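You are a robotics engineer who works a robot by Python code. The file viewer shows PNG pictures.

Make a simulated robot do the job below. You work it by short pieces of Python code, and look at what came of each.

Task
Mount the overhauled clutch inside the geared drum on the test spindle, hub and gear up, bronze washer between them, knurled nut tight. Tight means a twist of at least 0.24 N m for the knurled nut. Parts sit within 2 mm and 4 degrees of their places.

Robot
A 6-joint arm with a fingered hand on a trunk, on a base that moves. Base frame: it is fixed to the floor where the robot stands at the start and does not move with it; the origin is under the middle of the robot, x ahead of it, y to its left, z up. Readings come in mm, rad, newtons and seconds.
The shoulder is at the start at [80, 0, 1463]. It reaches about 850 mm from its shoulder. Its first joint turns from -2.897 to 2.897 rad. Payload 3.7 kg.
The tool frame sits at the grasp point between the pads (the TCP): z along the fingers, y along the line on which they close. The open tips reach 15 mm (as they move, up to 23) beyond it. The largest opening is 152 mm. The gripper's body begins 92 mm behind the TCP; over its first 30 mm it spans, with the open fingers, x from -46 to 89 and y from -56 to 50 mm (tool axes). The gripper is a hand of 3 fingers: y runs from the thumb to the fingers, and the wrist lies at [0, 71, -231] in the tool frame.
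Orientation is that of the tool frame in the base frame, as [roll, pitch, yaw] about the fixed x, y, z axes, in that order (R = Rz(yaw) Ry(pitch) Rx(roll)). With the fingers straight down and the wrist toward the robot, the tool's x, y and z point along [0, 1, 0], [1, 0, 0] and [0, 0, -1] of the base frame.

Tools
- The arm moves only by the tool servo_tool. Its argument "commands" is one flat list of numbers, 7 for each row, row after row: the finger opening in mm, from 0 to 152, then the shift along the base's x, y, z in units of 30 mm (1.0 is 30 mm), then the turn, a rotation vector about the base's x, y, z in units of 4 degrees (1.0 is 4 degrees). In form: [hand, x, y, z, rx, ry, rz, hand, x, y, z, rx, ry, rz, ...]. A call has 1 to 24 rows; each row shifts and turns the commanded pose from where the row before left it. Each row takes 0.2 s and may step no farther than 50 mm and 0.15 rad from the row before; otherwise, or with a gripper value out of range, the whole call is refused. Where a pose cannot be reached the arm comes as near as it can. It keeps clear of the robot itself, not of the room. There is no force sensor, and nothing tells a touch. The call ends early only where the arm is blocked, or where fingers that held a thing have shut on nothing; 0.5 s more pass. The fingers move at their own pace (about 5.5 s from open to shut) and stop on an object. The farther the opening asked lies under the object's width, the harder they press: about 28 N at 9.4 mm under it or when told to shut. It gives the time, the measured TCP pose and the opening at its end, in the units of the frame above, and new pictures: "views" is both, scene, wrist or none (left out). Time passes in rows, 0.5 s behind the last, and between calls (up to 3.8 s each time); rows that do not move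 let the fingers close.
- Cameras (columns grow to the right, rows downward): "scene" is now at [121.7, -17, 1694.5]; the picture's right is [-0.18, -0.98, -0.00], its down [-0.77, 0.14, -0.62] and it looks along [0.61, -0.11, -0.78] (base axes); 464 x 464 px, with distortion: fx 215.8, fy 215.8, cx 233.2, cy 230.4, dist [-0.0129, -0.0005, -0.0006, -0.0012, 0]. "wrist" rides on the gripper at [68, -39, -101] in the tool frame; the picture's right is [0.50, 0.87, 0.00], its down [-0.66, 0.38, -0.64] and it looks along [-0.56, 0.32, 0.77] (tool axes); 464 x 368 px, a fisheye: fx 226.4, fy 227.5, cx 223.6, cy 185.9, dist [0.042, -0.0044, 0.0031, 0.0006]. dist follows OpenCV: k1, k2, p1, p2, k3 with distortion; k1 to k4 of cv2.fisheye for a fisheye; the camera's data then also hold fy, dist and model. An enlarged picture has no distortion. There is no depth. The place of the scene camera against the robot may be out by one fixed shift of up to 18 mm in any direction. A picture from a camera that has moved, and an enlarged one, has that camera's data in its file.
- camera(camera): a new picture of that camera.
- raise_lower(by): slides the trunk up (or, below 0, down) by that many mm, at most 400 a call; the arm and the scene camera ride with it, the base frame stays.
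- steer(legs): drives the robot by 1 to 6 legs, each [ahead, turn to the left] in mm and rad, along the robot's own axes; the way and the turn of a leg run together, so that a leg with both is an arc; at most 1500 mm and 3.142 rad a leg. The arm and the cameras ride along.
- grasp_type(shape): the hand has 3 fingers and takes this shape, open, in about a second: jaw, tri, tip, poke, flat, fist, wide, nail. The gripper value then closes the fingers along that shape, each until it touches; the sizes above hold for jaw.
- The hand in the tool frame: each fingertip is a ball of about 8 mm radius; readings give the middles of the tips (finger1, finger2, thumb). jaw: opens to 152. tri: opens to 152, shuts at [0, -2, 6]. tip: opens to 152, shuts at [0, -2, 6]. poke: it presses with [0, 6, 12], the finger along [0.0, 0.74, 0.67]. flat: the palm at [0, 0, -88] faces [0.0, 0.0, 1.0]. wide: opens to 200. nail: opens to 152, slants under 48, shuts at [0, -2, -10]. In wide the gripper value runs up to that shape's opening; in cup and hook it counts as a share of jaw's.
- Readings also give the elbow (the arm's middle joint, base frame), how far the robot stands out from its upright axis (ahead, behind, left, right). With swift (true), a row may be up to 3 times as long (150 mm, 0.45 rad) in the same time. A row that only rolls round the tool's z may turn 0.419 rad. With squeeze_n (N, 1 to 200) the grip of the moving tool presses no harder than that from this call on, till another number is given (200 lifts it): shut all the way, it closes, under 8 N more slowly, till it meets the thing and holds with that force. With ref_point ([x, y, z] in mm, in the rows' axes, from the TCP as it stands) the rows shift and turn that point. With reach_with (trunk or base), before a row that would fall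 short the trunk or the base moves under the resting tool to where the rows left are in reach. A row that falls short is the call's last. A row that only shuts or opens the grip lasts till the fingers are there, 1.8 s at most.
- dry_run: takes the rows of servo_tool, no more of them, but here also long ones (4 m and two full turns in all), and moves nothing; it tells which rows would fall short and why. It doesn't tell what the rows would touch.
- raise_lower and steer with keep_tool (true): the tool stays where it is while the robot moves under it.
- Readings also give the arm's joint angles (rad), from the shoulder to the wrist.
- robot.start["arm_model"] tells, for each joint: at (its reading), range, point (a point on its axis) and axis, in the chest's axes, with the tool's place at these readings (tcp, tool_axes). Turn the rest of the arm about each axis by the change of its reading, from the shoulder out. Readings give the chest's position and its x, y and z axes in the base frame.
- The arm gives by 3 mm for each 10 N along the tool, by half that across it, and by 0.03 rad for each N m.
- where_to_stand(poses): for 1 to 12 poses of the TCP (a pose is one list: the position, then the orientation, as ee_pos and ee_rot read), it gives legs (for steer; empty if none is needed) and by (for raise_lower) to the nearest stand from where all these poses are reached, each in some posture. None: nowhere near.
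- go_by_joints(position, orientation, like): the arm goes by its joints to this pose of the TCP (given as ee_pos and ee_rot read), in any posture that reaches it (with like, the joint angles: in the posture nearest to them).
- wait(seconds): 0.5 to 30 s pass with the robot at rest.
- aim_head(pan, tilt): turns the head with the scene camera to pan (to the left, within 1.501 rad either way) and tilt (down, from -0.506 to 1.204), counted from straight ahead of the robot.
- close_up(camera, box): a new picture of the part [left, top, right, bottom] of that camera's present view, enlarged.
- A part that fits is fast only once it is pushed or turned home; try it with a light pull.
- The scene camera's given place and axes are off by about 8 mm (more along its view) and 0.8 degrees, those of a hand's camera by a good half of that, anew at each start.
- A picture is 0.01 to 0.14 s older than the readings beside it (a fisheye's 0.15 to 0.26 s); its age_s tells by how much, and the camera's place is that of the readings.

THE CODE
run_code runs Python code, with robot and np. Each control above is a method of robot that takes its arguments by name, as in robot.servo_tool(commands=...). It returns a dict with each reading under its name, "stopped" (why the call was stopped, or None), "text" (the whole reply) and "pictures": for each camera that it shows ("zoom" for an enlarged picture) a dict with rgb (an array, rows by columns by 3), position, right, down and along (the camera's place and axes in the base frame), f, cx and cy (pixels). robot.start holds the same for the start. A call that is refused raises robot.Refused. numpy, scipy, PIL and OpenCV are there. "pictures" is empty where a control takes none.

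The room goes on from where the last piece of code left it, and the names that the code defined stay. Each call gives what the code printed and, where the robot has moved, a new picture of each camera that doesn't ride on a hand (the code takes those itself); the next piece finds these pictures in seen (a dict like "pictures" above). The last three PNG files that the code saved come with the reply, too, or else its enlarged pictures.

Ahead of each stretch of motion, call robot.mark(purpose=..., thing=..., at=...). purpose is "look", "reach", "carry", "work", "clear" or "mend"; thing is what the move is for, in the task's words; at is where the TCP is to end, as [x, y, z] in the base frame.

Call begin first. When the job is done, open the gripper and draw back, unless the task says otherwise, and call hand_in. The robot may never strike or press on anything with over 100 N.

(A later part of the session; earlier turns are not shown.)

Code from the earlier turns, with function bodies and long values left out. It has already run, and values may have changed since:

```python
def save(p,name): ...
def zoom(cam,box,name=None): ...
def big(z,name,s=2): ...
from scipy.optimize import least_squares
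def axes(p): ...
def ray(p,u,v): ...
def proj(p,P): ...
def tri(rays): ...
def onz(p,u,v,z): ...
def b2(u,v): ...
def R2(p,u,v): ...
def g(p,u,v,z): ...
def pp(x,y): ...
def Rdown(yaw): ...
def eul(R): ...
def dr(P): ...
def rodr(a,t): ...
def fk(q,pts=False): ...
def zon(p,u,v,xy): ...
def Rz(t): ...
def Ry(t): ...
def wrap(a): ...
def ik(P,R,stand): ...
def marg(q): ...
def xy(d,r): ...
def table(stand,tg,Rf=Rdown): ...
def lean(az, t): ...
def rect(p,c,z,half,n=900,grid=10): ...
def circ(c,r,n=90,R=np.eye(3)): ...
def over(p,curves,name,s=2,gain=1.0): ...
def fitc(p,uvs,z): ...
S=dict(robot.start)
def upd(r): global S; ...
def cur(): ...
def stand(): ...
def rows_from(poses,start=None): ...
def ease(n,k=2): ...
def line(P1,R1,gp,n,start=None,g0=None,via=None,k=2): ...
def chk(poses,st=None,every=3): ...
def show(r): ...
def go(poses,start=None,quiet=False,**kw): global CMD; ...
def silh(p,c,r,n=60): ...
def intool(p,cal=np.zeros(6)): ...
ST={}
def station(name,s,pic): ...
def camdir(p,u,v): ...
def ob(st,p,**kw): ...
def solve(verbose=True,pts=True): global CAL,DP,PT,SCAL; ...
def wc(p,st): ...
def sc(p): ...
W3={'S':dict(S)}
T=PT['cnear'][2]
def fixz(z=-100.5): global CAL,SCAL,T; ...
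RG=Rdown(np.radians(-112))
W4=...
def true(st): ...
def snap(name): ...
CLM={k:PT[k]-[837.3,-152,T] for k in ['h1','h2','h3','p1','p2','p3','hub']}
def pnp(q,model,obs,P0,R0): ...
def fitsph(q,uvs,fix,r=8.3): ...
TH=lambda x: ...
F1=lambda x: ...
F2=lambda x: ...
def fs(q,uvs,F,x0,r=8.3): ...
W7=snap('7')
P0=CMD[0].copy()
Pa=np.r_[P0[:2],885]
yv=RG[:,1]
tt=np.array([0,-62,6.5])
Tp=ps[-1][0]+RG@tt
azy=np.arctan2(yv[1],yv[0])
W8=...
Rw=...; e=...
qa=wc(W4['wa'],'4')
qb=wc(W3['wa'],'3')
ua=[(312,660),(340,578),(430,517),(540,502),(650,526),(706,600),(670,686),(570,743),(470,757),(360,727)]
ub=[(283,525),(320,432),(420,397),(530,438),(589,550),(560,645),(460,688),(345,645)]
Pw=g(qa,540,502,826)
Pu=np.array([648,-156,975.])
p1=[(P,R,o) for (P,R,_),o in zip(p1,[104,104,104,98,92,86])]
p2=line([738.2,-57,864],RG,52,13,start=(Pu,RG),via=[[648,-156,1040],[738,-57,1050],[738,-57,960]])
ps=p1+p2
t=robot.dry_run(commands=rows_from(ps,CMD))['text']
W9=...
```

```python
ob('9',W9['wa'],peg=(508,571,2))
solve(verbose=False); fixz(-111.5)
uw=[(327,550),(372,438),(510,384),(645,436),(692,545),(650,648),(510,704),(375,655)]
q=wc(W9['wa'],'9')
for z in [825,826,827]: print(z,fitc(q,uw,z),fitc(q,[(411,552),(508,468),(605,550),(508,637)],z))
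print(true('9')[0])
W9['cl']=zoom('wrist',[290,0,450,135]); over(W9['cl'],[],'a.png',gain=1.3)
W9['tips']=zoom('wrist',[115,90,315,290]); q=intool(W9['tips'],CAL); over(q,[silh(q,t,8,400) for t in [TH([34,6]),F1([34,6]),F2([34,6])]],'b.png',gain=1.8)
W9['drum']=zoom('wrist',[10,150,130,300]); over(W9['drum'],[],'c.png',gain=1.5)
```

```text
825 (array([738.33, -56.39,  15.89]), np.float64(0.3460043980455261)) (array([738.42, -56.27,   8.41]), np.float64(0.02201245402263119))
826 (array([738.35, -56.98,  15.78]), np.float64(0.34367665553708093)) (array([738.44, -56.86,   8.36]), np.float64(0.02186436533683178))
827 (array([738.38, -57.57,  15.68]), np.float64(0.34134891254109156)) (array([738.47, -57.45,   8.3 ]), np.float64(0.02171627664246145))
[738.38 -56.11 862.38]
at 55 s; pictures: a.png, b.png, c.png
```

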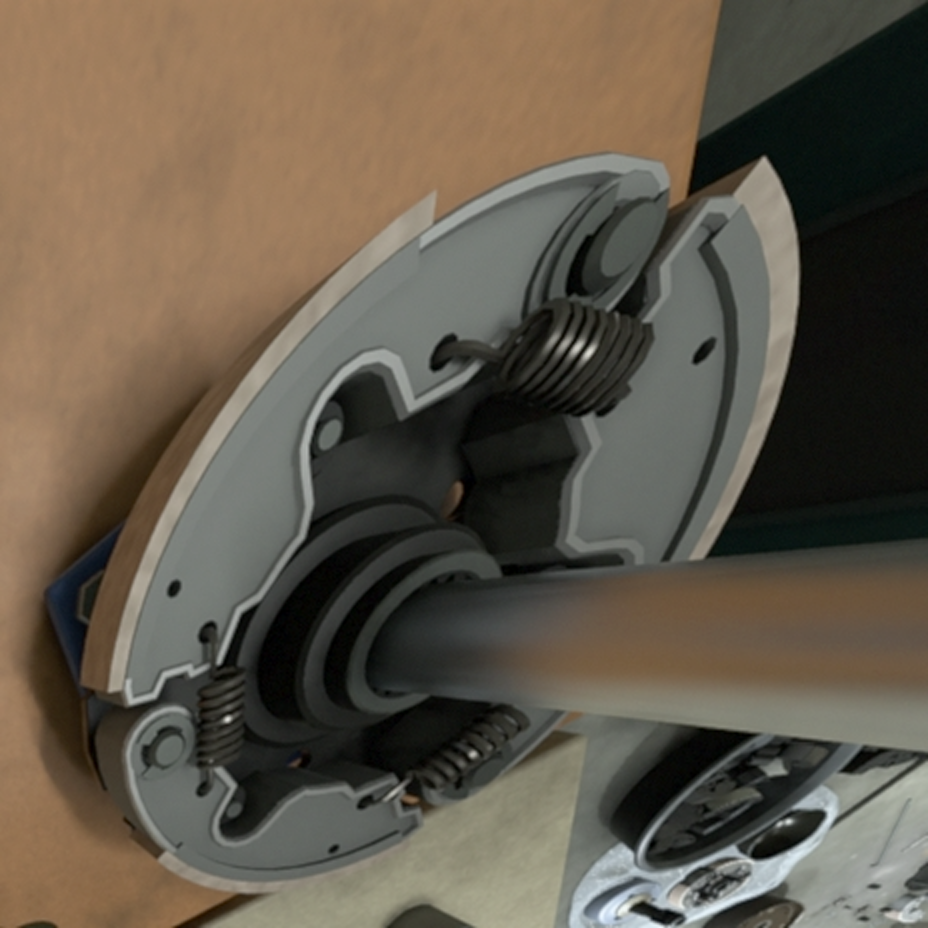

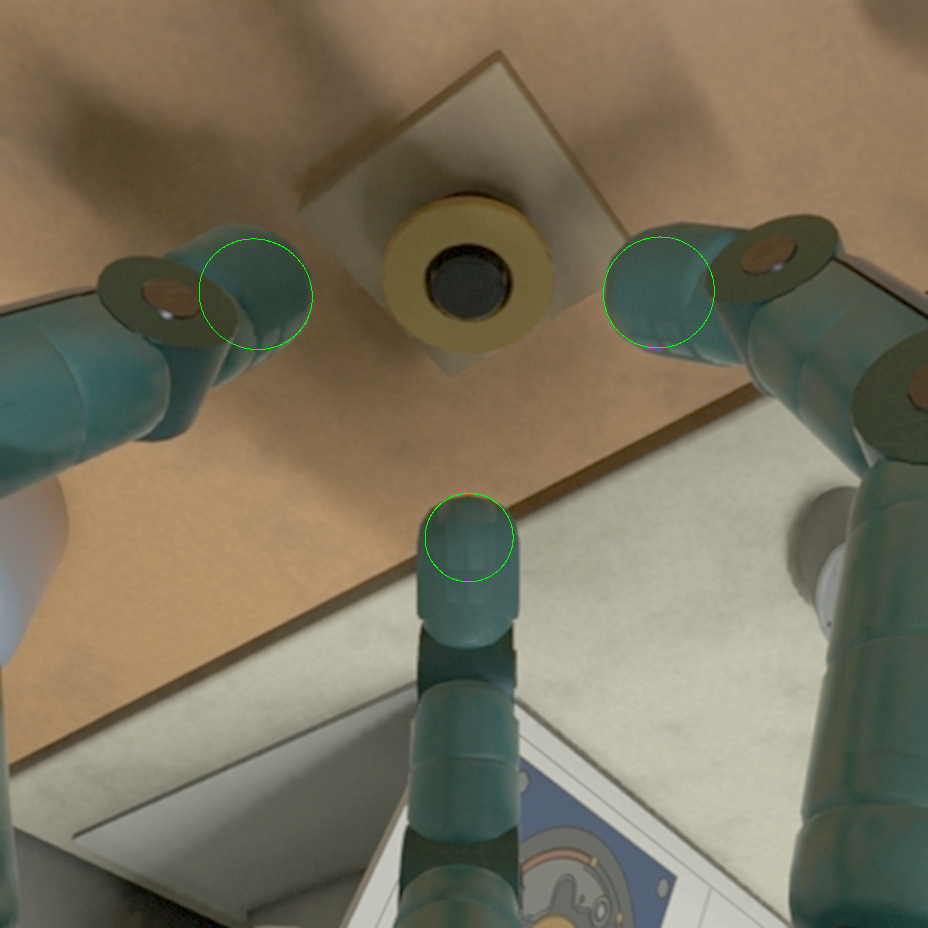

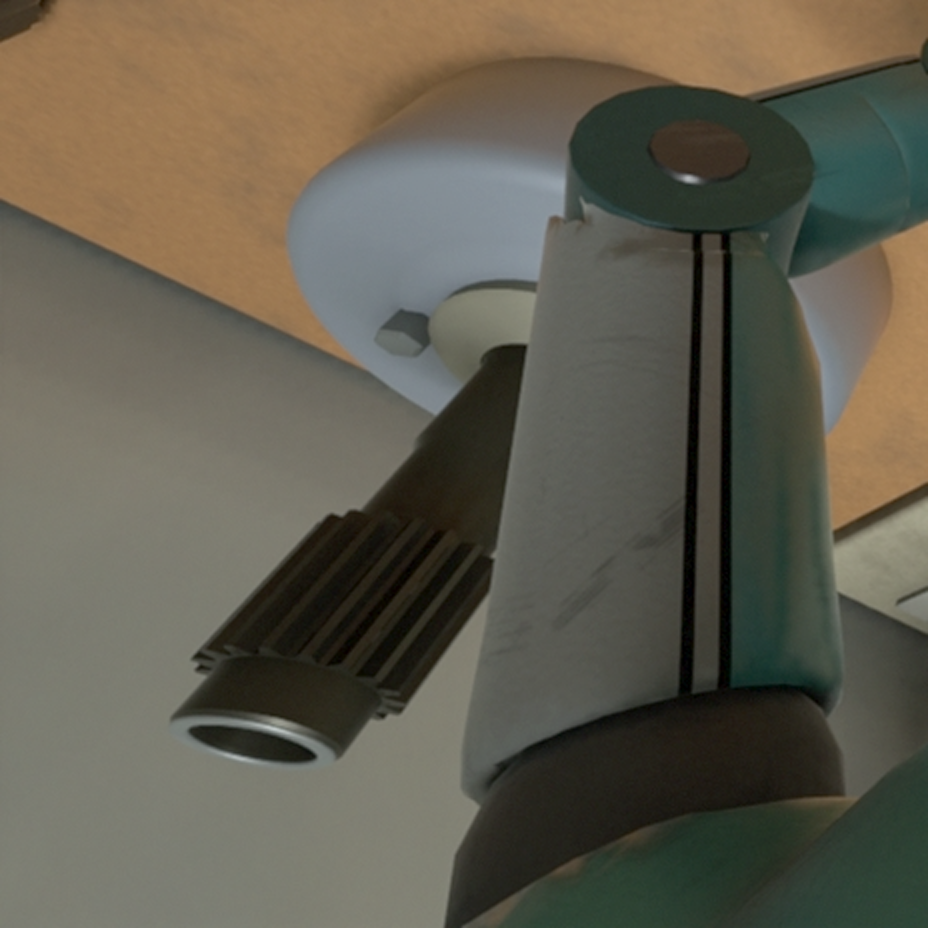

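```python
Pw,Rw,e=pnp(wc(W9['cl'],'9'),CLM,dict(h1=(174,588),h2=(704,351),h3=(334,849),p1=(171,748),p2=(631,238)),[647,-156,829],np.eye(3)); print('clutch',Pw,np.degrees(Rw[:2,2]),e)
ps=line(CMD[0]+[0.2,-0.3,-31.9],RG,44,4,start=CMD,k=1); ps+=[(ps[-1][0],RG,44),(ps[-1][0],RG,0),(ps[-1][0],RG,0)]
r=go(ps,start=CMD,squeeze_n=10); W10=snap('10'); W10['wa']=zoom('wrist',[145,105,285,245]); over(W10['wa'],[],'a.png',gain=1.5)
```

```text
clutch [ 646.82 -155.29  825.48] [-0.38 -0.45] 0.7352888462099259
stopped: None
clock: 57.4
ee_pos: [737.2, -57.4, 832.1]
ee_rot: [-3.14, 0.002, -1.958]
finger_gap: 29.9
shape: jaw
fingertips: [[17.5, 11.0, 6.7], [-19.0, 10.6, 5.3], [-0.5, -22.6, 5.8]]
joint angles: [-0.307, 0.199, 0.0, 1.225, -0.674, -1.148, -1.857]
elbow: [475.3, -193.5, 1132.9]
joints allow a turn about the tool's z of: [1.571, -0.698]
trunk travel left (down, up): [-823.0, 17.0]
robot x, y, heading: [325.0, -293.9, 0.394]
stands out: [525.0, 268.0, 304.0, 304.0]
chest position: [326.1, -291.7, 1463.7]
chest axes: [[0.9238, 0.3828, 0.0], [-0.3828, 0.9238, -0.0001], [-0.0001, 0.0, 1.0]]
head pan, tilt: [-0.18, 0.901]
err [-1.2 -0.1  0. ] [ 0.07 -0.13 -0.19]
at 57 s; pictures: scene, a.png
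```

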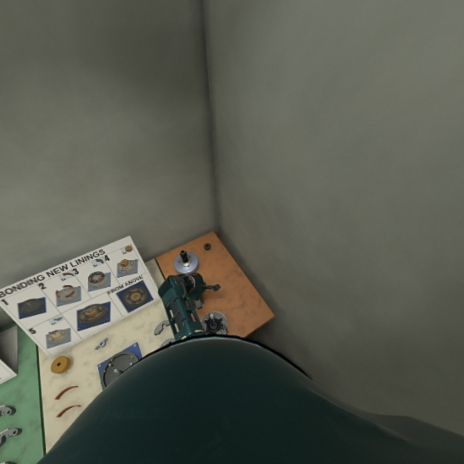

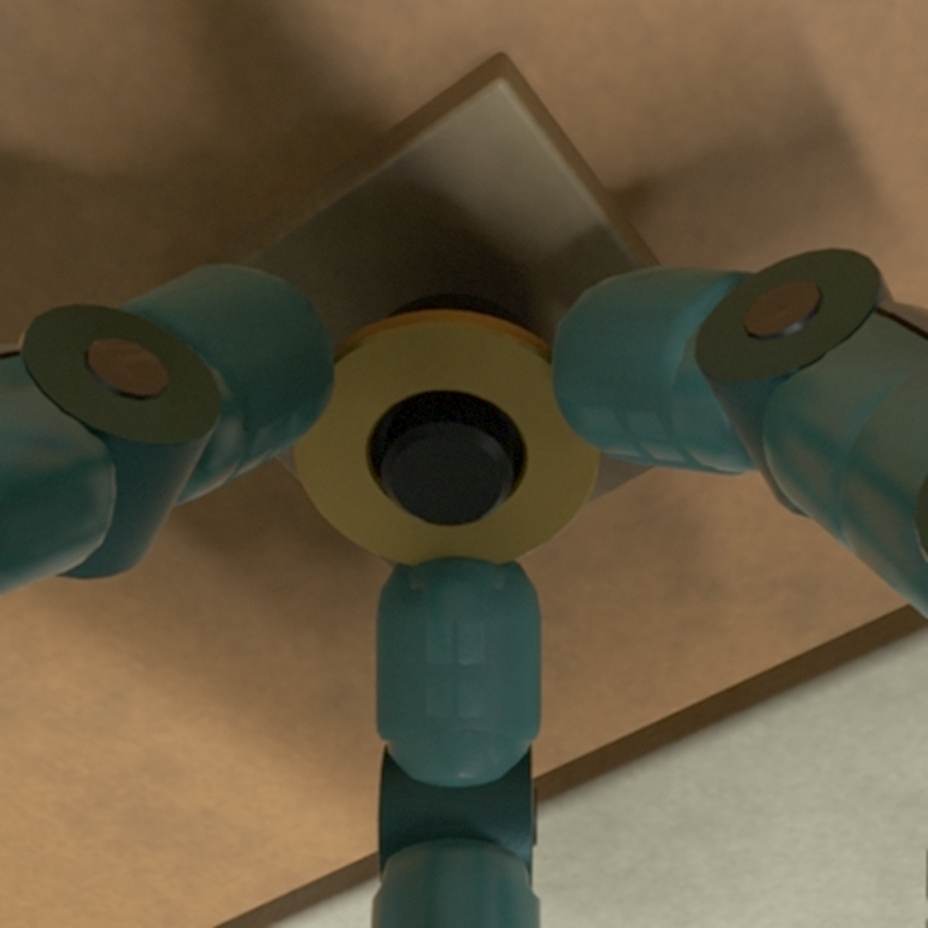

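```python
q=intool(W10['wa'],CAL)
for z in [4,5,6,7,8]: print(z,fitc(q,[(294,452),(345,358),(447,322),(545,357),(599,462),(570,522),(520,555),(380,556),(320,516)],z),fitc(q,[(365,452),(447,389),(528,452),(390,498),(505,497)],z))
over(q,[silh(q,t,8,400) for t in S['fingertips']],'a.png',gain=1.6); print(ST['10'])
```

```text
4 (array([ 1.  , -1.06, 15.57]), np.float64(0.46035700566040205)) (array([ 1.05, -1.14,  8.24]), np.float64(0.17269605289019374))
5 (array([ 0.32, -0.75, 15.71]), np.float64(0.4643427928536443)) (array([ 0.37, -0.83,  8.31]), np.float64(0.17419125594404328))
6 (array([-0.36, -0.45, 15.84]), np.float64(0.46832856781626653)) (array([-0.31, -0.53,  8.38]), np.float64(0.17568647190667264))
7 (array([-1.04, -0.14, 15.98]), np.float64(0.47231432793874717)) (array([-0.99, -0.22,  8.45]), np.float64(0.177181658804356))
8 (array([-1.72,  0.16, 16.11]), np.float64(0.47630011330194044)) (array([-1.67,  0.08,  8.52]), np.float64(0.17867686667796256))
{'Pe': array([737.2, -57.4, 832.1]), 'Pc': array([737.6 , -56.72, 831.52]), 'R': array([[-0.38, -0.93,  0.  ],
       [-0.93,  0.38,  0.  ],
       [-0.  , -0.  , -1.  ]]), 'Pk': array([738.15, -58.18, 832.79]), 'P': array([737.4 , -57.06, 831.81])}
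at 57 s; pictures: a.png
```

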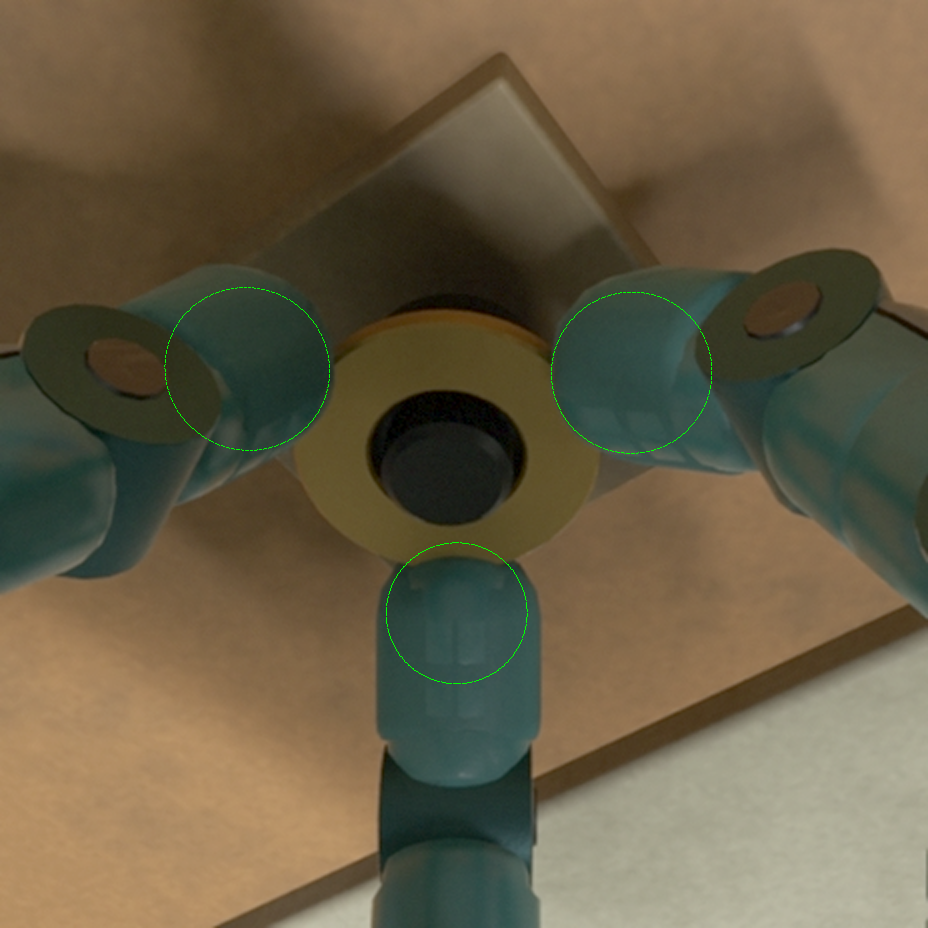

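```python
P0=CMD[0].copy(); ps=[(P0+[0,0,d],RG,0) for d in [4,11]]
ps+=line([647,-155.8,984],RG,0,14,start=(ps[-1][0],RG),via=[[738,-57,960],[738,-57,1045],[650,-152,1030]])
t=robot.dry_run(commands=rows_from(ps,CMD))['text']; print(t); print(np.array([p[0] for p in ps]))
if 'would fall short' not in t:
    robot.mark(purpose='carry',thing='bronze washer',at=[647,-156,881])
    r=go(ps,start=CMD); W11=snap('11'); big(W11['full'],'a.png'); W11['wa']=zoom('wrist',[145,105,285,245]); over(W11['wa'],[],'b.png',gain=1.5)
```

```text
every row is in reach
fingertips at the last pose, as now bent (base frame): [[629.0, -168.0, 977.0], [643.0, -134.0, 977.0], [667.0, -164.0, 977.0]]
[[ 738.4   -57.3   836.1 ]
 [ 738.4   -57.3   843.1 ]
 [ 738.37  -57.28  852.2 ]
 [ 738.24  -57.31  870.39]
 [ 737.78  -57.69  893.12]
 [ 736.68  -58.77  915.8 ]
 [ 734.49  -61.04  938.32]
 [ 730.61  -65.16  960.32]
 [ 724.21  -72.01  980.99]
 [ 714.51  -82.44  998.61]
 [ 701.55  -96.44 1010.78]
 [ 686.59 -112.61 1016.01]
 [ 671.27 -129.22 1014.33]
 [ 657.14 -144.6  1005.66]
 [ 648.77 -153.79  992.64]
 [ 647.   -155.8   984.  ]]
stopped: stopped in row 11: the held thing left the tool; the commanded pose is now the measured one
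clock: 59.9
ee_pos: [708.6, -87.9, 1003.2]
ee_rot: [-3.14, 0.004, -1.958]
finger_gap: 13.0
shape: jaw
fingertips: [[14.2, 8.2, 6.2], [-11.7, 7.1, 5.8], [-0.1, -15.2, 6.0]]
joint angles: [-0.29, 0.108, 0.0, 2.011, -0.604, -1.703, -2.283]
elbow: [454.5, -215.0, 1126.3]
joints allow a turn about the tool's z of: [0.524, -0.698]
trunk travel left (down, up): [-823.0, 17.0]
robot x, y, heading: [325.0, -293.9, 0.394]
stands out: [484.0, 268.0, 304.0, 304.0]
chest position: [324.4, -291.1, 1463.0]
chest axes: [[0.9238, 0.3828, 0.0006], [-0.3828, 0.9238, 0.0002], [-0.0004, -0.0004, 1.0]]
head pan, tilt: [-0.18, 0.901]
stopped in row 11: the held thing left the tool; the commanded pose is now the measured one
err [61.6 67.9 19.2] [ 0.18 -0.17 -0.19]
at 60 s; pictures: scene, a.png, b.png
```

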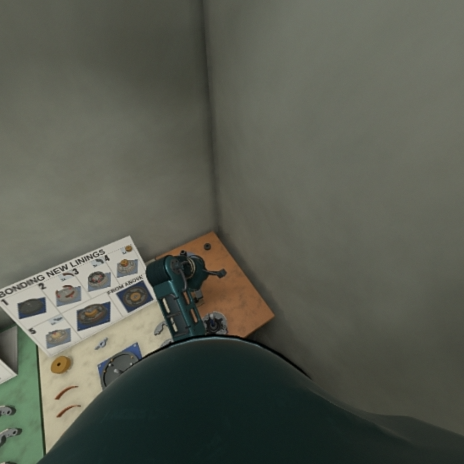

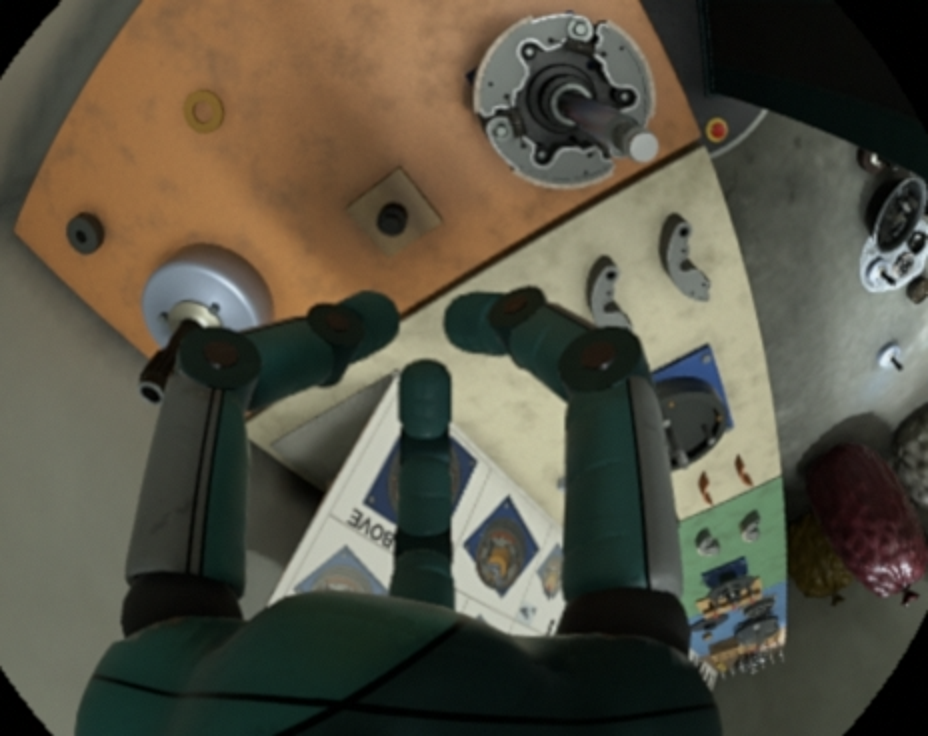

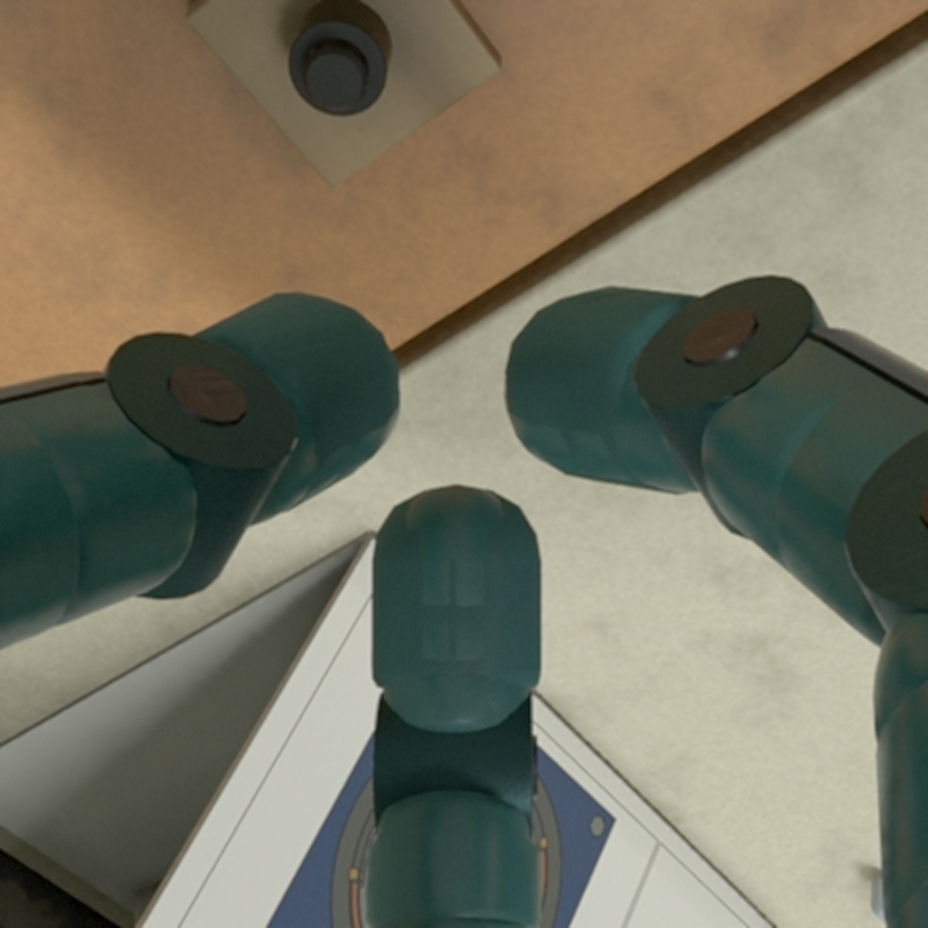

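```python
W11['w']=zoom('wrist',[77,30,127,80]); over(W11['w'],[],'a.png')
W11['cl']=zoom('wrist',[228,0,338,105]); over(W11['cl'],[],'b.png',gain=1.3)
W11['peg']=zoom('wrist',[165,75,230,140]); over(W11['peg'],[],'c.png',gain=1.5)
W11['nut']=zoom('wrist',[0,85,65,150]); W11['drum']=zoom('wrist',[58,115,148,205])
```

```text
at 60 s; pictures: a.png, b.png, c.png
```

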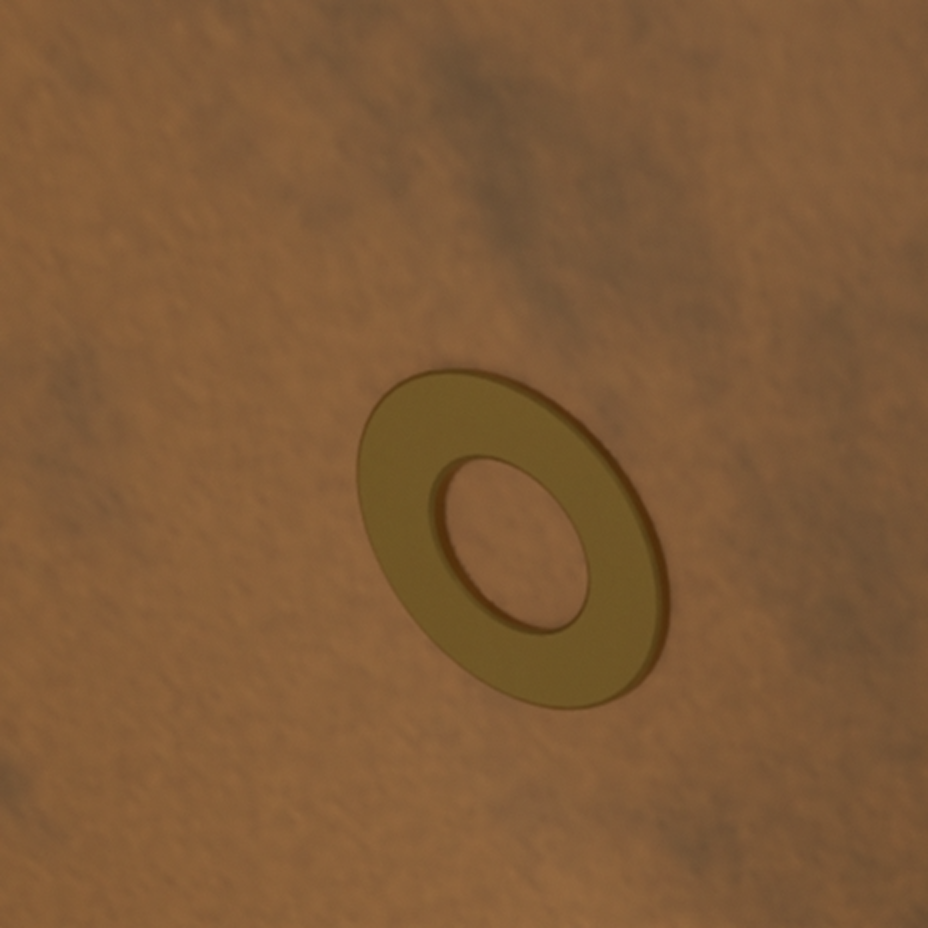

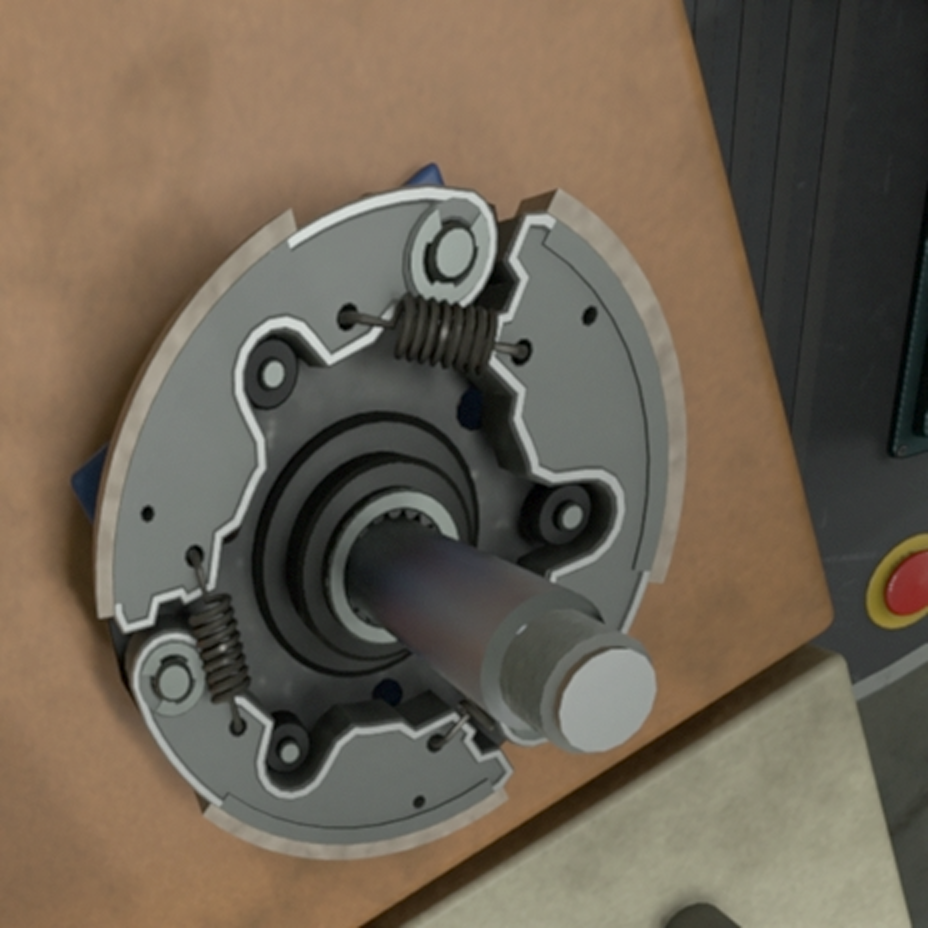

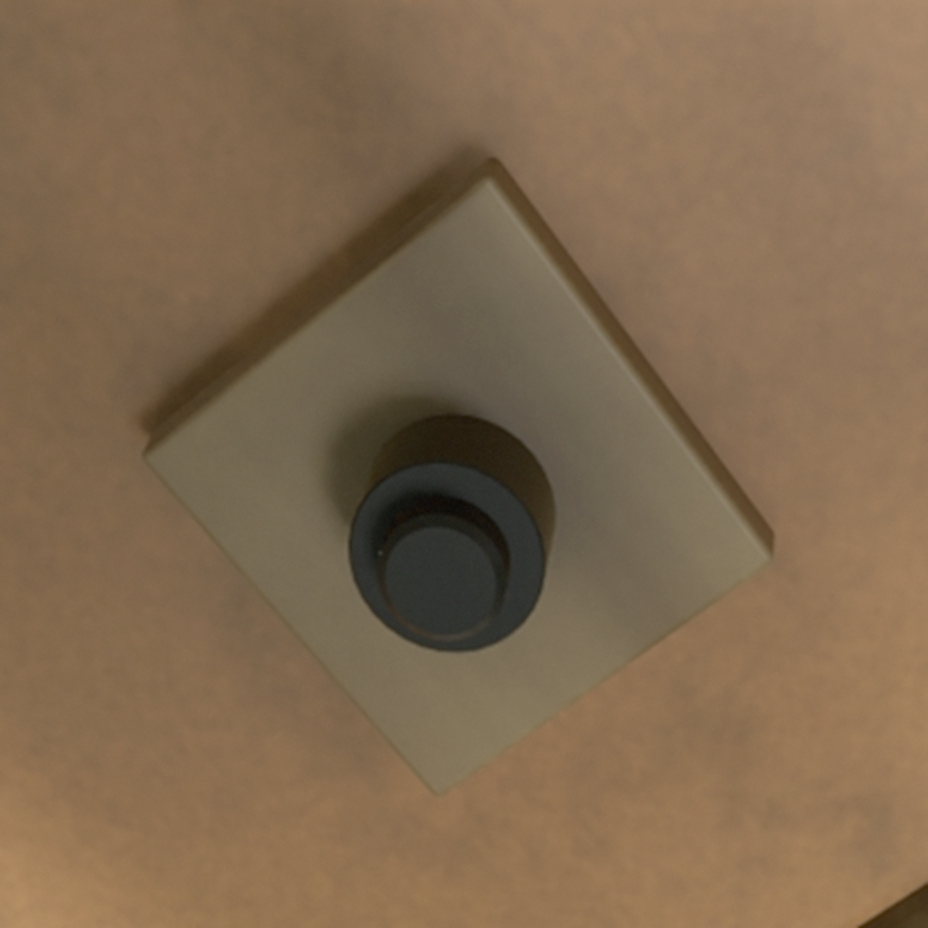

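```python
del ST['10']
ST['11']['sd']=[2,2,2,.003,.003,.003]
ob('11',W11['cl'],top=(608,700),cnear=(832,620,3)); ob('11',W11['peg'],peg=(440,580))
solve(verbose=False); fixz(-111.5); print(true('11')[0],T)
print('clutch',pnp(wc(W11['cl'],'11'),CLM,dict(h1=(148,513),h2=(590,315),h3=(419,802),p1=(174,683),p2=(455,255)),[647,-156,829],np.eye(3))[0])
cw,e=fitc(wc(W11['w'],'11'),[(357,475),(385,395),(445,371),(560,420),(632,510),(660,615),(635,683),(568,710),(470,675),(390,580)],T+2); print(cw,e,dr(np.r_[cw[:2],0]))
robot.mark(purpose='mend',thing='bronze washer',at=[float(cw[0]),float(cw[1]),800])
r=robot.grasp_type(shape='nail'); upd(r); show(r)
ps=line([cw[0],cw[1],835],RG,42,18,via=[[cw[0]-20,cw[1],990]]); chk(ps); chk([([cw[0],cw[1],795],RG,0)])
t=robot.dry_run(commands=rows_from(ps))['text']; print(t)
```

```text
[ 709.28  -88.9  1002.74] 799.5566681937853
clutch [ 645.85 -155.94  826.78]
[ 880.21 -125.16   15.86] 0.3108125638409085 [554.56 694.9    0.  ]
stopped: None
clock: 61.0
ee_pos: [708.9, -87.7, 1003.0]
ee_rot: [-3.14, 0.002, -1.958]
finger_gap: 142.8
shape: nail
fingertips: [[70.6, 41.2, 7.1], [-68.0, 40.1, 8.2], [-0.2, -80.2, 6.2]]
joint angles: [-0.29, 0.108, 0.0, 2.009, -0.606, -1.703, -2.285]
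elbow: [455.4, -212.8, 1127.0]
trunk travel left (down, up): [-823.0, 17.0]
robot x, y, heading: [325.0, -293.9, 0.394]
stands out: [503.0, 268.0, 304.0, 304.0]
chest position: [324.9, -290.6, 1463.0]
chest axes: [[0.9238, 0.3828, 0.0], [-0.3828, 0.9238, 0.0], [0.0, 0.0, 1.0]]
head pan, tilt: [-0.18, 0.901]
0 [ 715.2   -89.26 1002.39] [-0.27  0.12  1.99 -0.6  -1.69 -2.29] 0.32 393
3 [758.7  -99.87 993.84] [-0.17  0.19  1.86 -0.55 -1.59 -2.33] 0.42 422
6 [ 802.2  -110.13  974.38] [-0.09  0.27  1.67 -0.52 -1.46 -2.34] 0.55 460
9 [ 838.24 -118.13  942.64] [-0.03  0.34  1.44 -0.5  -1.29 -2.31] 0.69 502
12 [ 863.13 -123.02  901.03] [ 0.    0.41  1.17 -0.53 -1.1  -2.24] 0.76 544
15 [ 877.1  -125.    854.31] [ 0.02  0.51  0.81 -0.61 -0.88 -2.09] 0.78 583
17 [ 880.21 -125.16  835.  ] [ 0.02  0.58  0.6  -0.69 -0.76 -1.98] 0.56 597
0 [np.float64(880.208099603905), np.float64(-125.15888276541033), 795] far 624.7679666311813
every row is in reach
fingertips at the last pose, as now bent (base frame): [[816.0, -177.0, 828.0], [870.0, -46.0, 827.0], [957.0, -156.0, 828.0]]
at 61 s; pictures: scene
```

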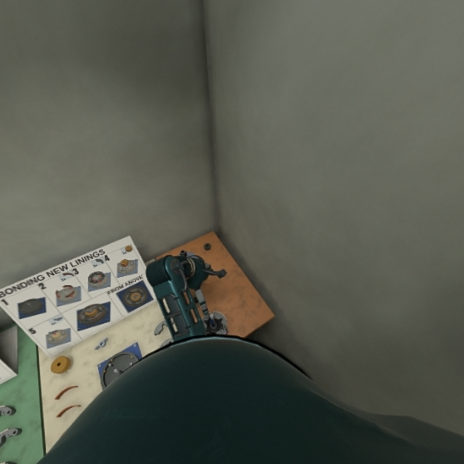

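```python
ps=line([cw[0],cw[1],888],RG,42,16,via=[[cw[0]-20,cw[1],1000]])
r=go(ps,quiet=True)
r=robot.raise_lower(by=-55); upd(r); show(r); CMD=(CMD[0]-[0,0,55],CMD[1])
W12=snap('12'); big(W12['full'],'a.png'); W12['tips']=zoom('wrist',[125,90,305,270]); q=intool(W12['tips'],CAL); over(q,[silh(q,t,8,400) for t in S['fingertips']],'b.png',gain=1.6)
```

```text
err [-0.11 -0.24 -0.2 ] [ 0.1  -0.06 -0.19]
stopped: None
clock: 66.2
ee_pos: [879.0, -123.9, 832.3]
ee_rot: [-3.14, 0.002, -1.958]
finger_gap: 42.4
shape: nail
fingertips: [[25.1, 13.9, -10.1], [-24.6, 15.4, -10.1], [-0.8, -30.0, -10.0]]
joint angles: [0.023, 0.471, 0.0, 1.016, -0.546, -1.011, -2.203]
elbow: [575.5, -190.9, 1121.7]
trunk travel left (down, up): [-768.0, 72.0]
robot x, y, heading: [325.0, -293.9, 0.394]
stands out: [639.0, 268.0, 304.0, 304.0]
chest position: [326.7, -290.8, 1407.7]
chest axes: [[0.9238, 0.3828, 0.0001], [-0.3828, 0.9238, 0.0], [-0.0001, -0.0001, 1.0]]
head pan, tilt: [-0.18, 0.901]
at 66 s; pictures: scene, a.png, b.png
```

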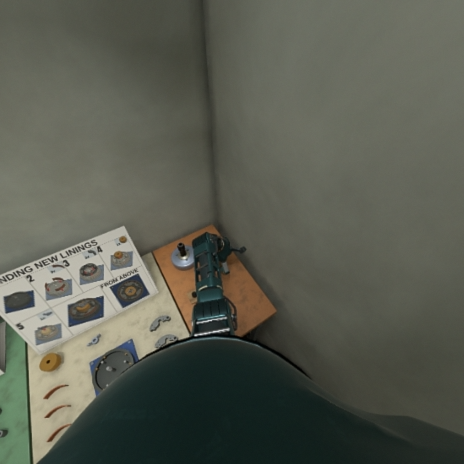

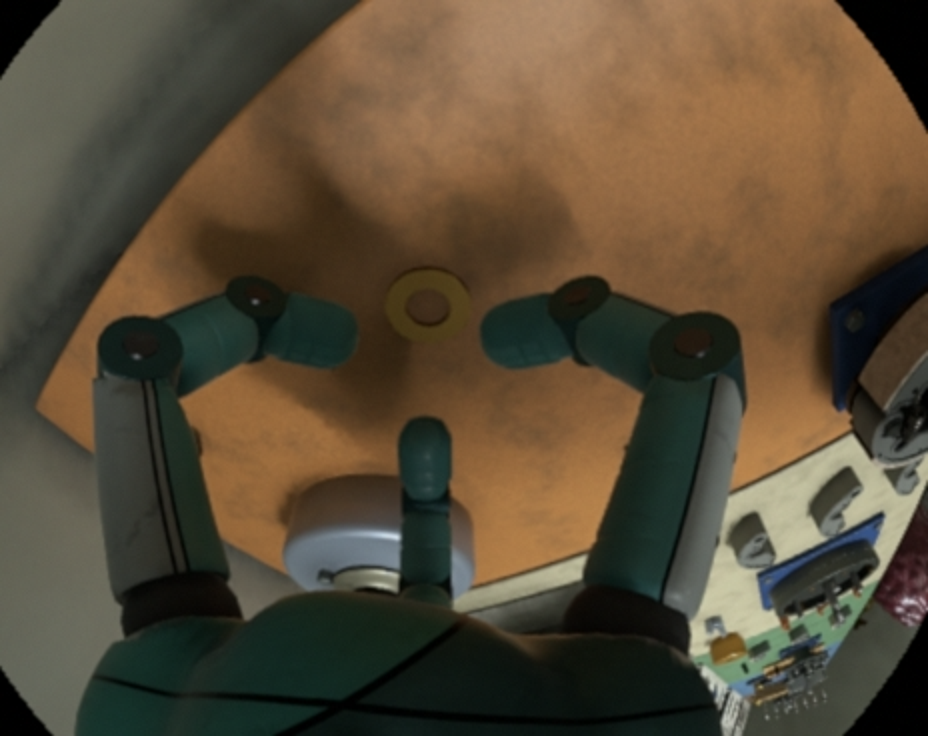

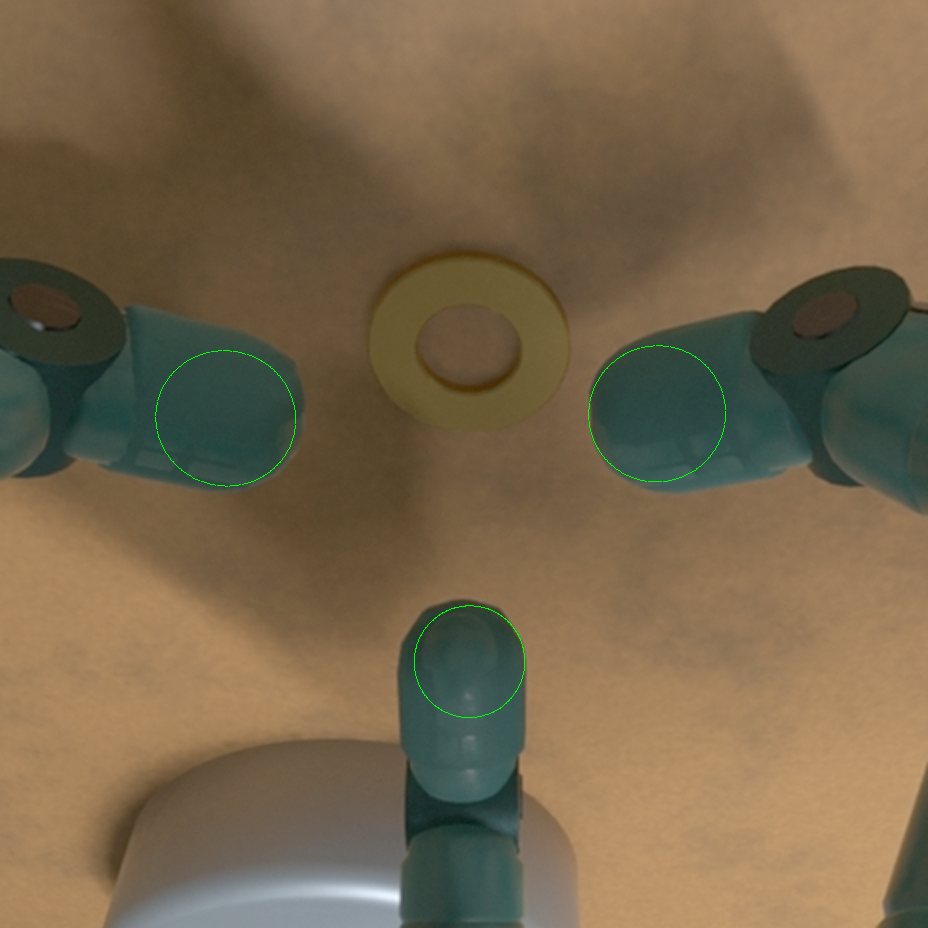

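```python
q=intool(W12['tips'],CAL)
uw=[(369,345),(397,282),(469,256),(541,282),(570,345),(543,406),(469,432),(396,406)]
for z in [29,30,31,32]: print(z,fitc(q,uw,z))
c,_=fitc(q,uw,31); dv=RG@np.r_[c[:2],0]; print(dv,ST['12'])
tgt=np.r_[(CMD[0]+dv)[:2],798.5]
ps=line(tgt+[0,0,6],RG,42,4,start=CMD,k=1)+[(tgt+[0,0,3],RG,42),(tgt,RG,42)]
r=go(ps,start=CMD); W13=snap('13'); print(ST['13']); W13['tips']=zoom('wrist',[125,90,305,270]); over(W13['tips'],[],'b.png',gain=1.6)
```

```text
29 (array([-0.31,  0.97, 15.93]), np.float64(0.33245277212736646))
30 (array([-0.88,  1.24, 16.04]), np.float64(0.3348189652370479))
31 (array([-1.45,  1.51, 16.15]), np.float64(0.3371851766777283))
32 (array([-2.02,  1.77, 16.27]), np.float64(0.3395513787548978))
[-0.85  1.91  0.  ] {'Pe': array([ 879. , -123.9,  832.3]), 'Pc': array([ 880.12, -124.55,  833.36]), 'R': array([[-0.38, -0.93,  0.  ],
       [-0.93,  0.38,  0.  ],
       [-0.  , -0.  , -1.  ]]), 'Pk': array([ 880.24, -125.69,  832.27]), 'P': array([ 879.56, -124.22,  832.83])}
stopped: None
clock: 67.6
ee_pos: [879.7, -123.9, 799.1]
ee_rot: [3.142, 0.002, -1.958]
finger_gap: 42.4
shape: nail
fingertips: [[25.1, 13.9, -10.1], [-24.6, 15.4, -10.1], [-0.8, -30.0, -10.0]]
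joint angles: [0.017, 0.522, 0.0, 0.791, -0.62, -0.867, -2.079]
elbow: [586.3, -186.8, 1130.6]
joints allow a turn about the tool's z of: [0.349, -0.524]
trunk travel left (down, up): [-768.0, 72.0]
robot x, y, heading: [325.0, -293.9, 0.394]
stands out: [640.0, 268.0, 304.0, 304.0]
chest position: [326.8, -290.8, 1407.7]
chest axes: [[0.9238, 0.3828, 0.0], [-0.3828, 0.9238, 0.0], [0.0, 0.0, 1.0]]
head pan, tilt: [-0.18, 0.901]
err [ 0.34 -0.65  0.6 ] [ 0.1  -0.06 -0.19]
{'Pe': array([ 879.7, -123.9,  799.1]), 'Pc': array([ 881.25, -122.63,  798.96]), 'R': array([[-0.38, -0.93,  0.  ],
       [-0.93,  0.38,  0.  ],
       [-0.  ,  0.  , -1.  ]]), 'Pk': array([ 880.38, -123.07,  798.41]), 'P': array([ 880.47, -123.26,  799.03])}
at 68 s; pictures: scene, b.png
```

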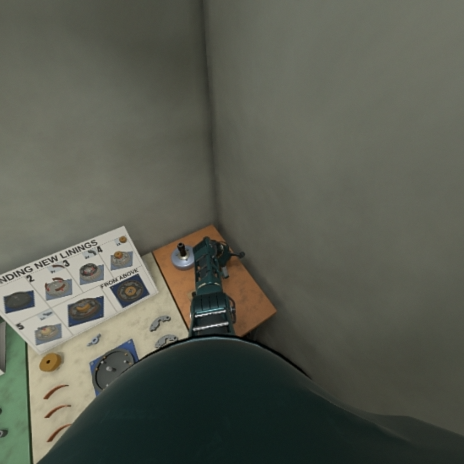

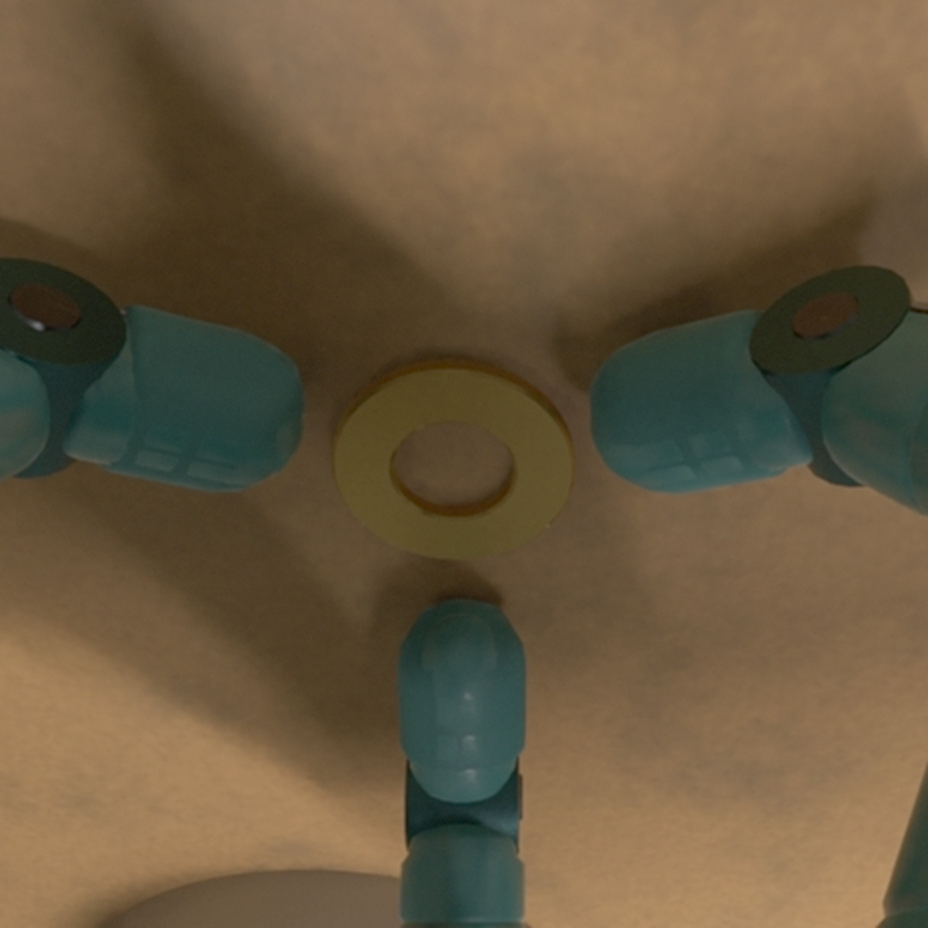

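```python
from scipy.ndimage import map_coordinates, gaussian_filter
def edgefit(q,c,r,chan,R=np.eye(3),span=1.6,n=72,sign=0,it=3,angs=None):
    im=gaussian_filter(chan(np.asarray(q['rgb']).astype(float)),0.7); c=np.array(c,float)
    th=np.radians(angs) if angs is not None else np.linspace(0,2*np.pi,n,endpoint=False)
    for _ in range(it):
        pts=[]
        for t in th:
            rr=r+np.linspace(-span,span,41); d=np.array([np.cos(t),np.sin(t),0]); uv=proj(q,c+(rr[:,None]*d)@R.T)
            gr=np.gradient(map_coordinates(im,[uv[:,1],uv[:,0]],order=3,mode='nearest')); gr=np.abs(gr) if sign==0 else sign*gr
            pts.append(rr[np.argmax(gr)]*d[:2])
        pts=np.array(pts); s=least_squares(lambda x:np.hypot(pts[:,0]-x[0],pts[:,1]-x[1])-x[2],[0,0,r],loss='cauchy',f_scale=0.12)
        c=c+R@np.r_[s.x[:2],0]; r=s.x[2]
    return c,round(r,2),round(float(np.median(np.abs(s.fun))),2)
yel=lambda a:100*a[...,1]/(a[...,0]+5)
print(edgefit(intool(W12['tips'],CAL),[-1.4,1.5,31],16,yel,sign=-1))
q=intool(W13['tips'],CAL); c,_=fitc(q,[(335,462),(453,368),(573,465),(453,559)],-2.5); print(c)
for z in [-3.5,-2.5,-1.5]: print(edgefit(q,[c[0],c[1],z],16,yel,sign=-1))
a=np.asarray(W12['tips']['rgb']).astype(float); b=np.asarray(W13['tips']['rgb']).astype(float)
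m=lambda a:(a[...,1]>a[...,0]).astype(float)
for sl in [(slice(120,260),slice(70,165)),(slice(120,260),slice(290,370)),(slice(290,360),slice(190,275))]:
    from scipy.ndimage import center_of_mass
    print(np.array(center_of_mass(m(b)[sl]))-center_of_mass(m(a)[sl]))
```

```text
(array([-1.37,  1.23, 31.  ]), np.float64(15.88), 0.08)
[ 0.07 -0.3  15.95]
(array([ 0.49, -0.67, -3.5 ]), np.float64(15.65), 0.09)
(array([-0.26, -0.35, -2.5 ]), np.float64(15.8), 0.09)
(array([-0.98, -0.01, -1.5 ]), np.float64(15.94), 0.09)
[0.01 0.29]
[-0.27 -0.33]
[-0.6  -0.21]
at 68 s; pictures: none, as the robot has not moved
```

```python
P0=CMD[0]+[0.2,0.4,-2.5]
r=go([(P0,RG,42),(P0,RG,42),(P0,RG,0),(P0,RG,0)],start=CMD,squeeze_n=5); W14=snap('14'); print(ST['14']); W14['tips']=zoom('wrist',[125,90,305,270]); over(W14['tips'],[],'b.png',gain=1.8)
```

```text
stopped: None
clock: 69.5
ee_pos: [881.0, -123.0, 797.8]
ee_rot: [-3.138, 0.005, -1.956]
finger_gap: 28.4
shape: nail
fingertips: [[17.9, 10.7, -10.3], [-18.4, 10.6, -10.7], [0.4, -21.7, -11.0]]
joint angles: [0.017, 0.529, 0.0, 0.775, -0.627, -0.857, -2.068]
elbow: [587.5, -185.0, 1128.8]
joints allow a turn about the tool's z of: [0.349, -0.524]
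trunk travel left (down, up): [-768.0, 72.0]
robot x, y, heading: [325.0, -293.9, 0.394]
stands out: [638.0, 268.0, 304.0, 304.0]
chest position: [326.2, -290.9, 1407.7]
chest axes: [[0.9238, 0.3828, 0.0005], [-0.3828, 0.9238, -0.0001], [-0.0005, -0.0001, 1.0]]
head pan, tilt: [-0.18, 0.901]
err [ 1.44 -0.15  1.8 ] [ 0.19 -0.3  -0.07]
{'Pe': array([ 881. , -123. ,  797.8]), 'Pc': array([ 880.72, -124.34,  798.17]), 'R': array([[-0.38, -0.93,  0.  ],
       [-0.93,  0.38,  0.  ],
       [-0.  , -0.  , -1.  ]]), 'Pk': array([ 881.88, -122.47,  798.13]), 'P': array([ 880.86, -123.67,  797.99])}
at 70 s; pictures: scene, b.png
```

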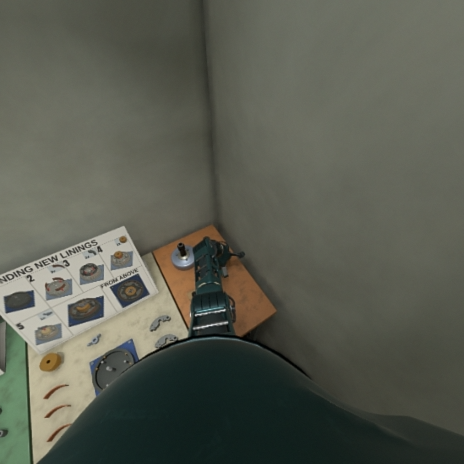

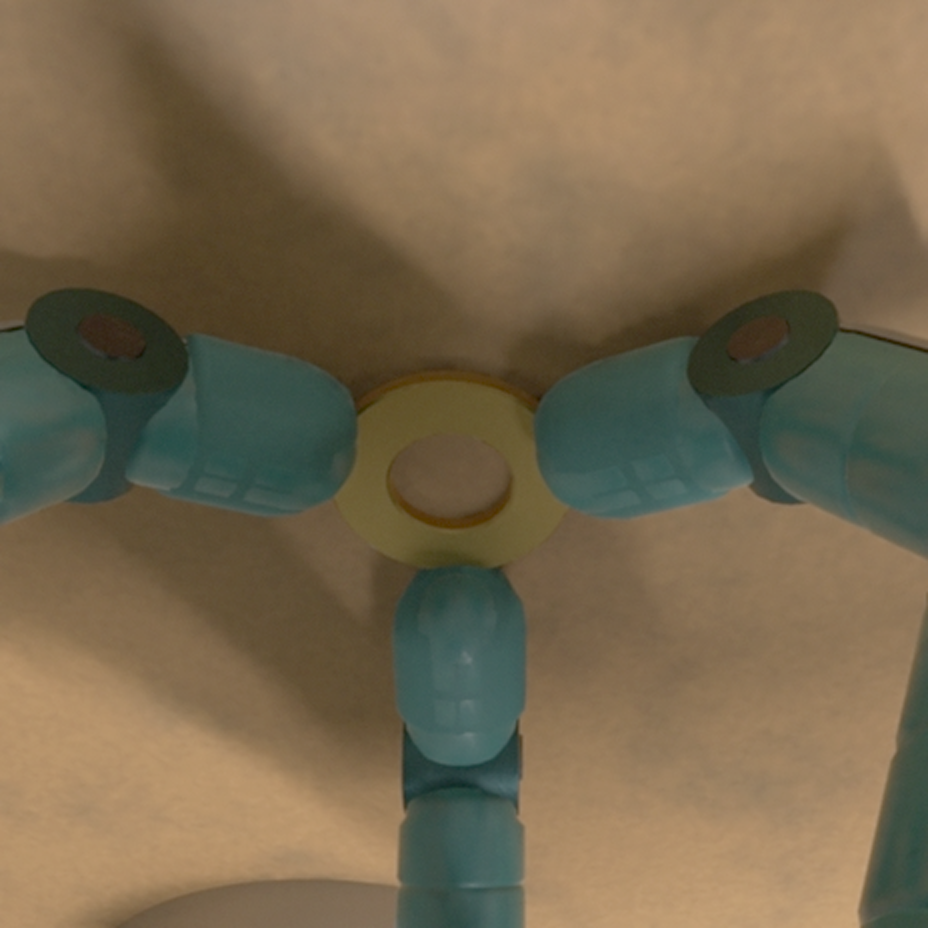

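```python
z=zoom('wrist',[125,90,305,270]); over(z,[],'a.png',gain=1.8)
P0=CMD[0].copy()
r=go([(P0+[0,0,4],RG,0),(P0+[0,0,10],RG,0),(P0+[0,0,18],RG,0)],start=CMD); W15=snap('15'); W15['tips']=zoom('wrist',[125,90,305,270]); over(W15['tips'],[],'b.png',gain=1.8)
```

```text
stopped: None
clock: 70.6
ee_pos: [879.6, -122.8, 813.8]
ee_rot: [-3.14, 0.003, -1.956]
finger_gap: 27.9
shape: nail
fingertips: [[17.5, 10.1, -10.8], [-17.3, 9.9, -10.5], [0.4, -21.7, -11.0]]
joint angles: [0.017, 0.494, 0.0, 0.902, -0.583, -0.935, -2.138]
elbow: [581.0, -188.8, 1124.3]
joints allow a turn about the tool's z of: [0.524, -0.524]
trunk travel left (down, up): [-768.0, 72.0]
robot x, y, heading: [325.0, -293.9, 0.394]
stands out: [637.0, 268.0, 304.0, 304.0]
chest position: [326.8, -290.8, 1407.7]
chest axes: [[0.9238, 0.3828, 0.0], [-0.3828, 0.9238, 0.0], [0.0, 0.0, 1.0]]
head pan, tilt: [-0.18, 0.901]
err [ 0.04  0.05 -0.2 ] [ 0.13 -0.15 -0.07]
at 71 s; pictures: scene, a.png, b.png
```

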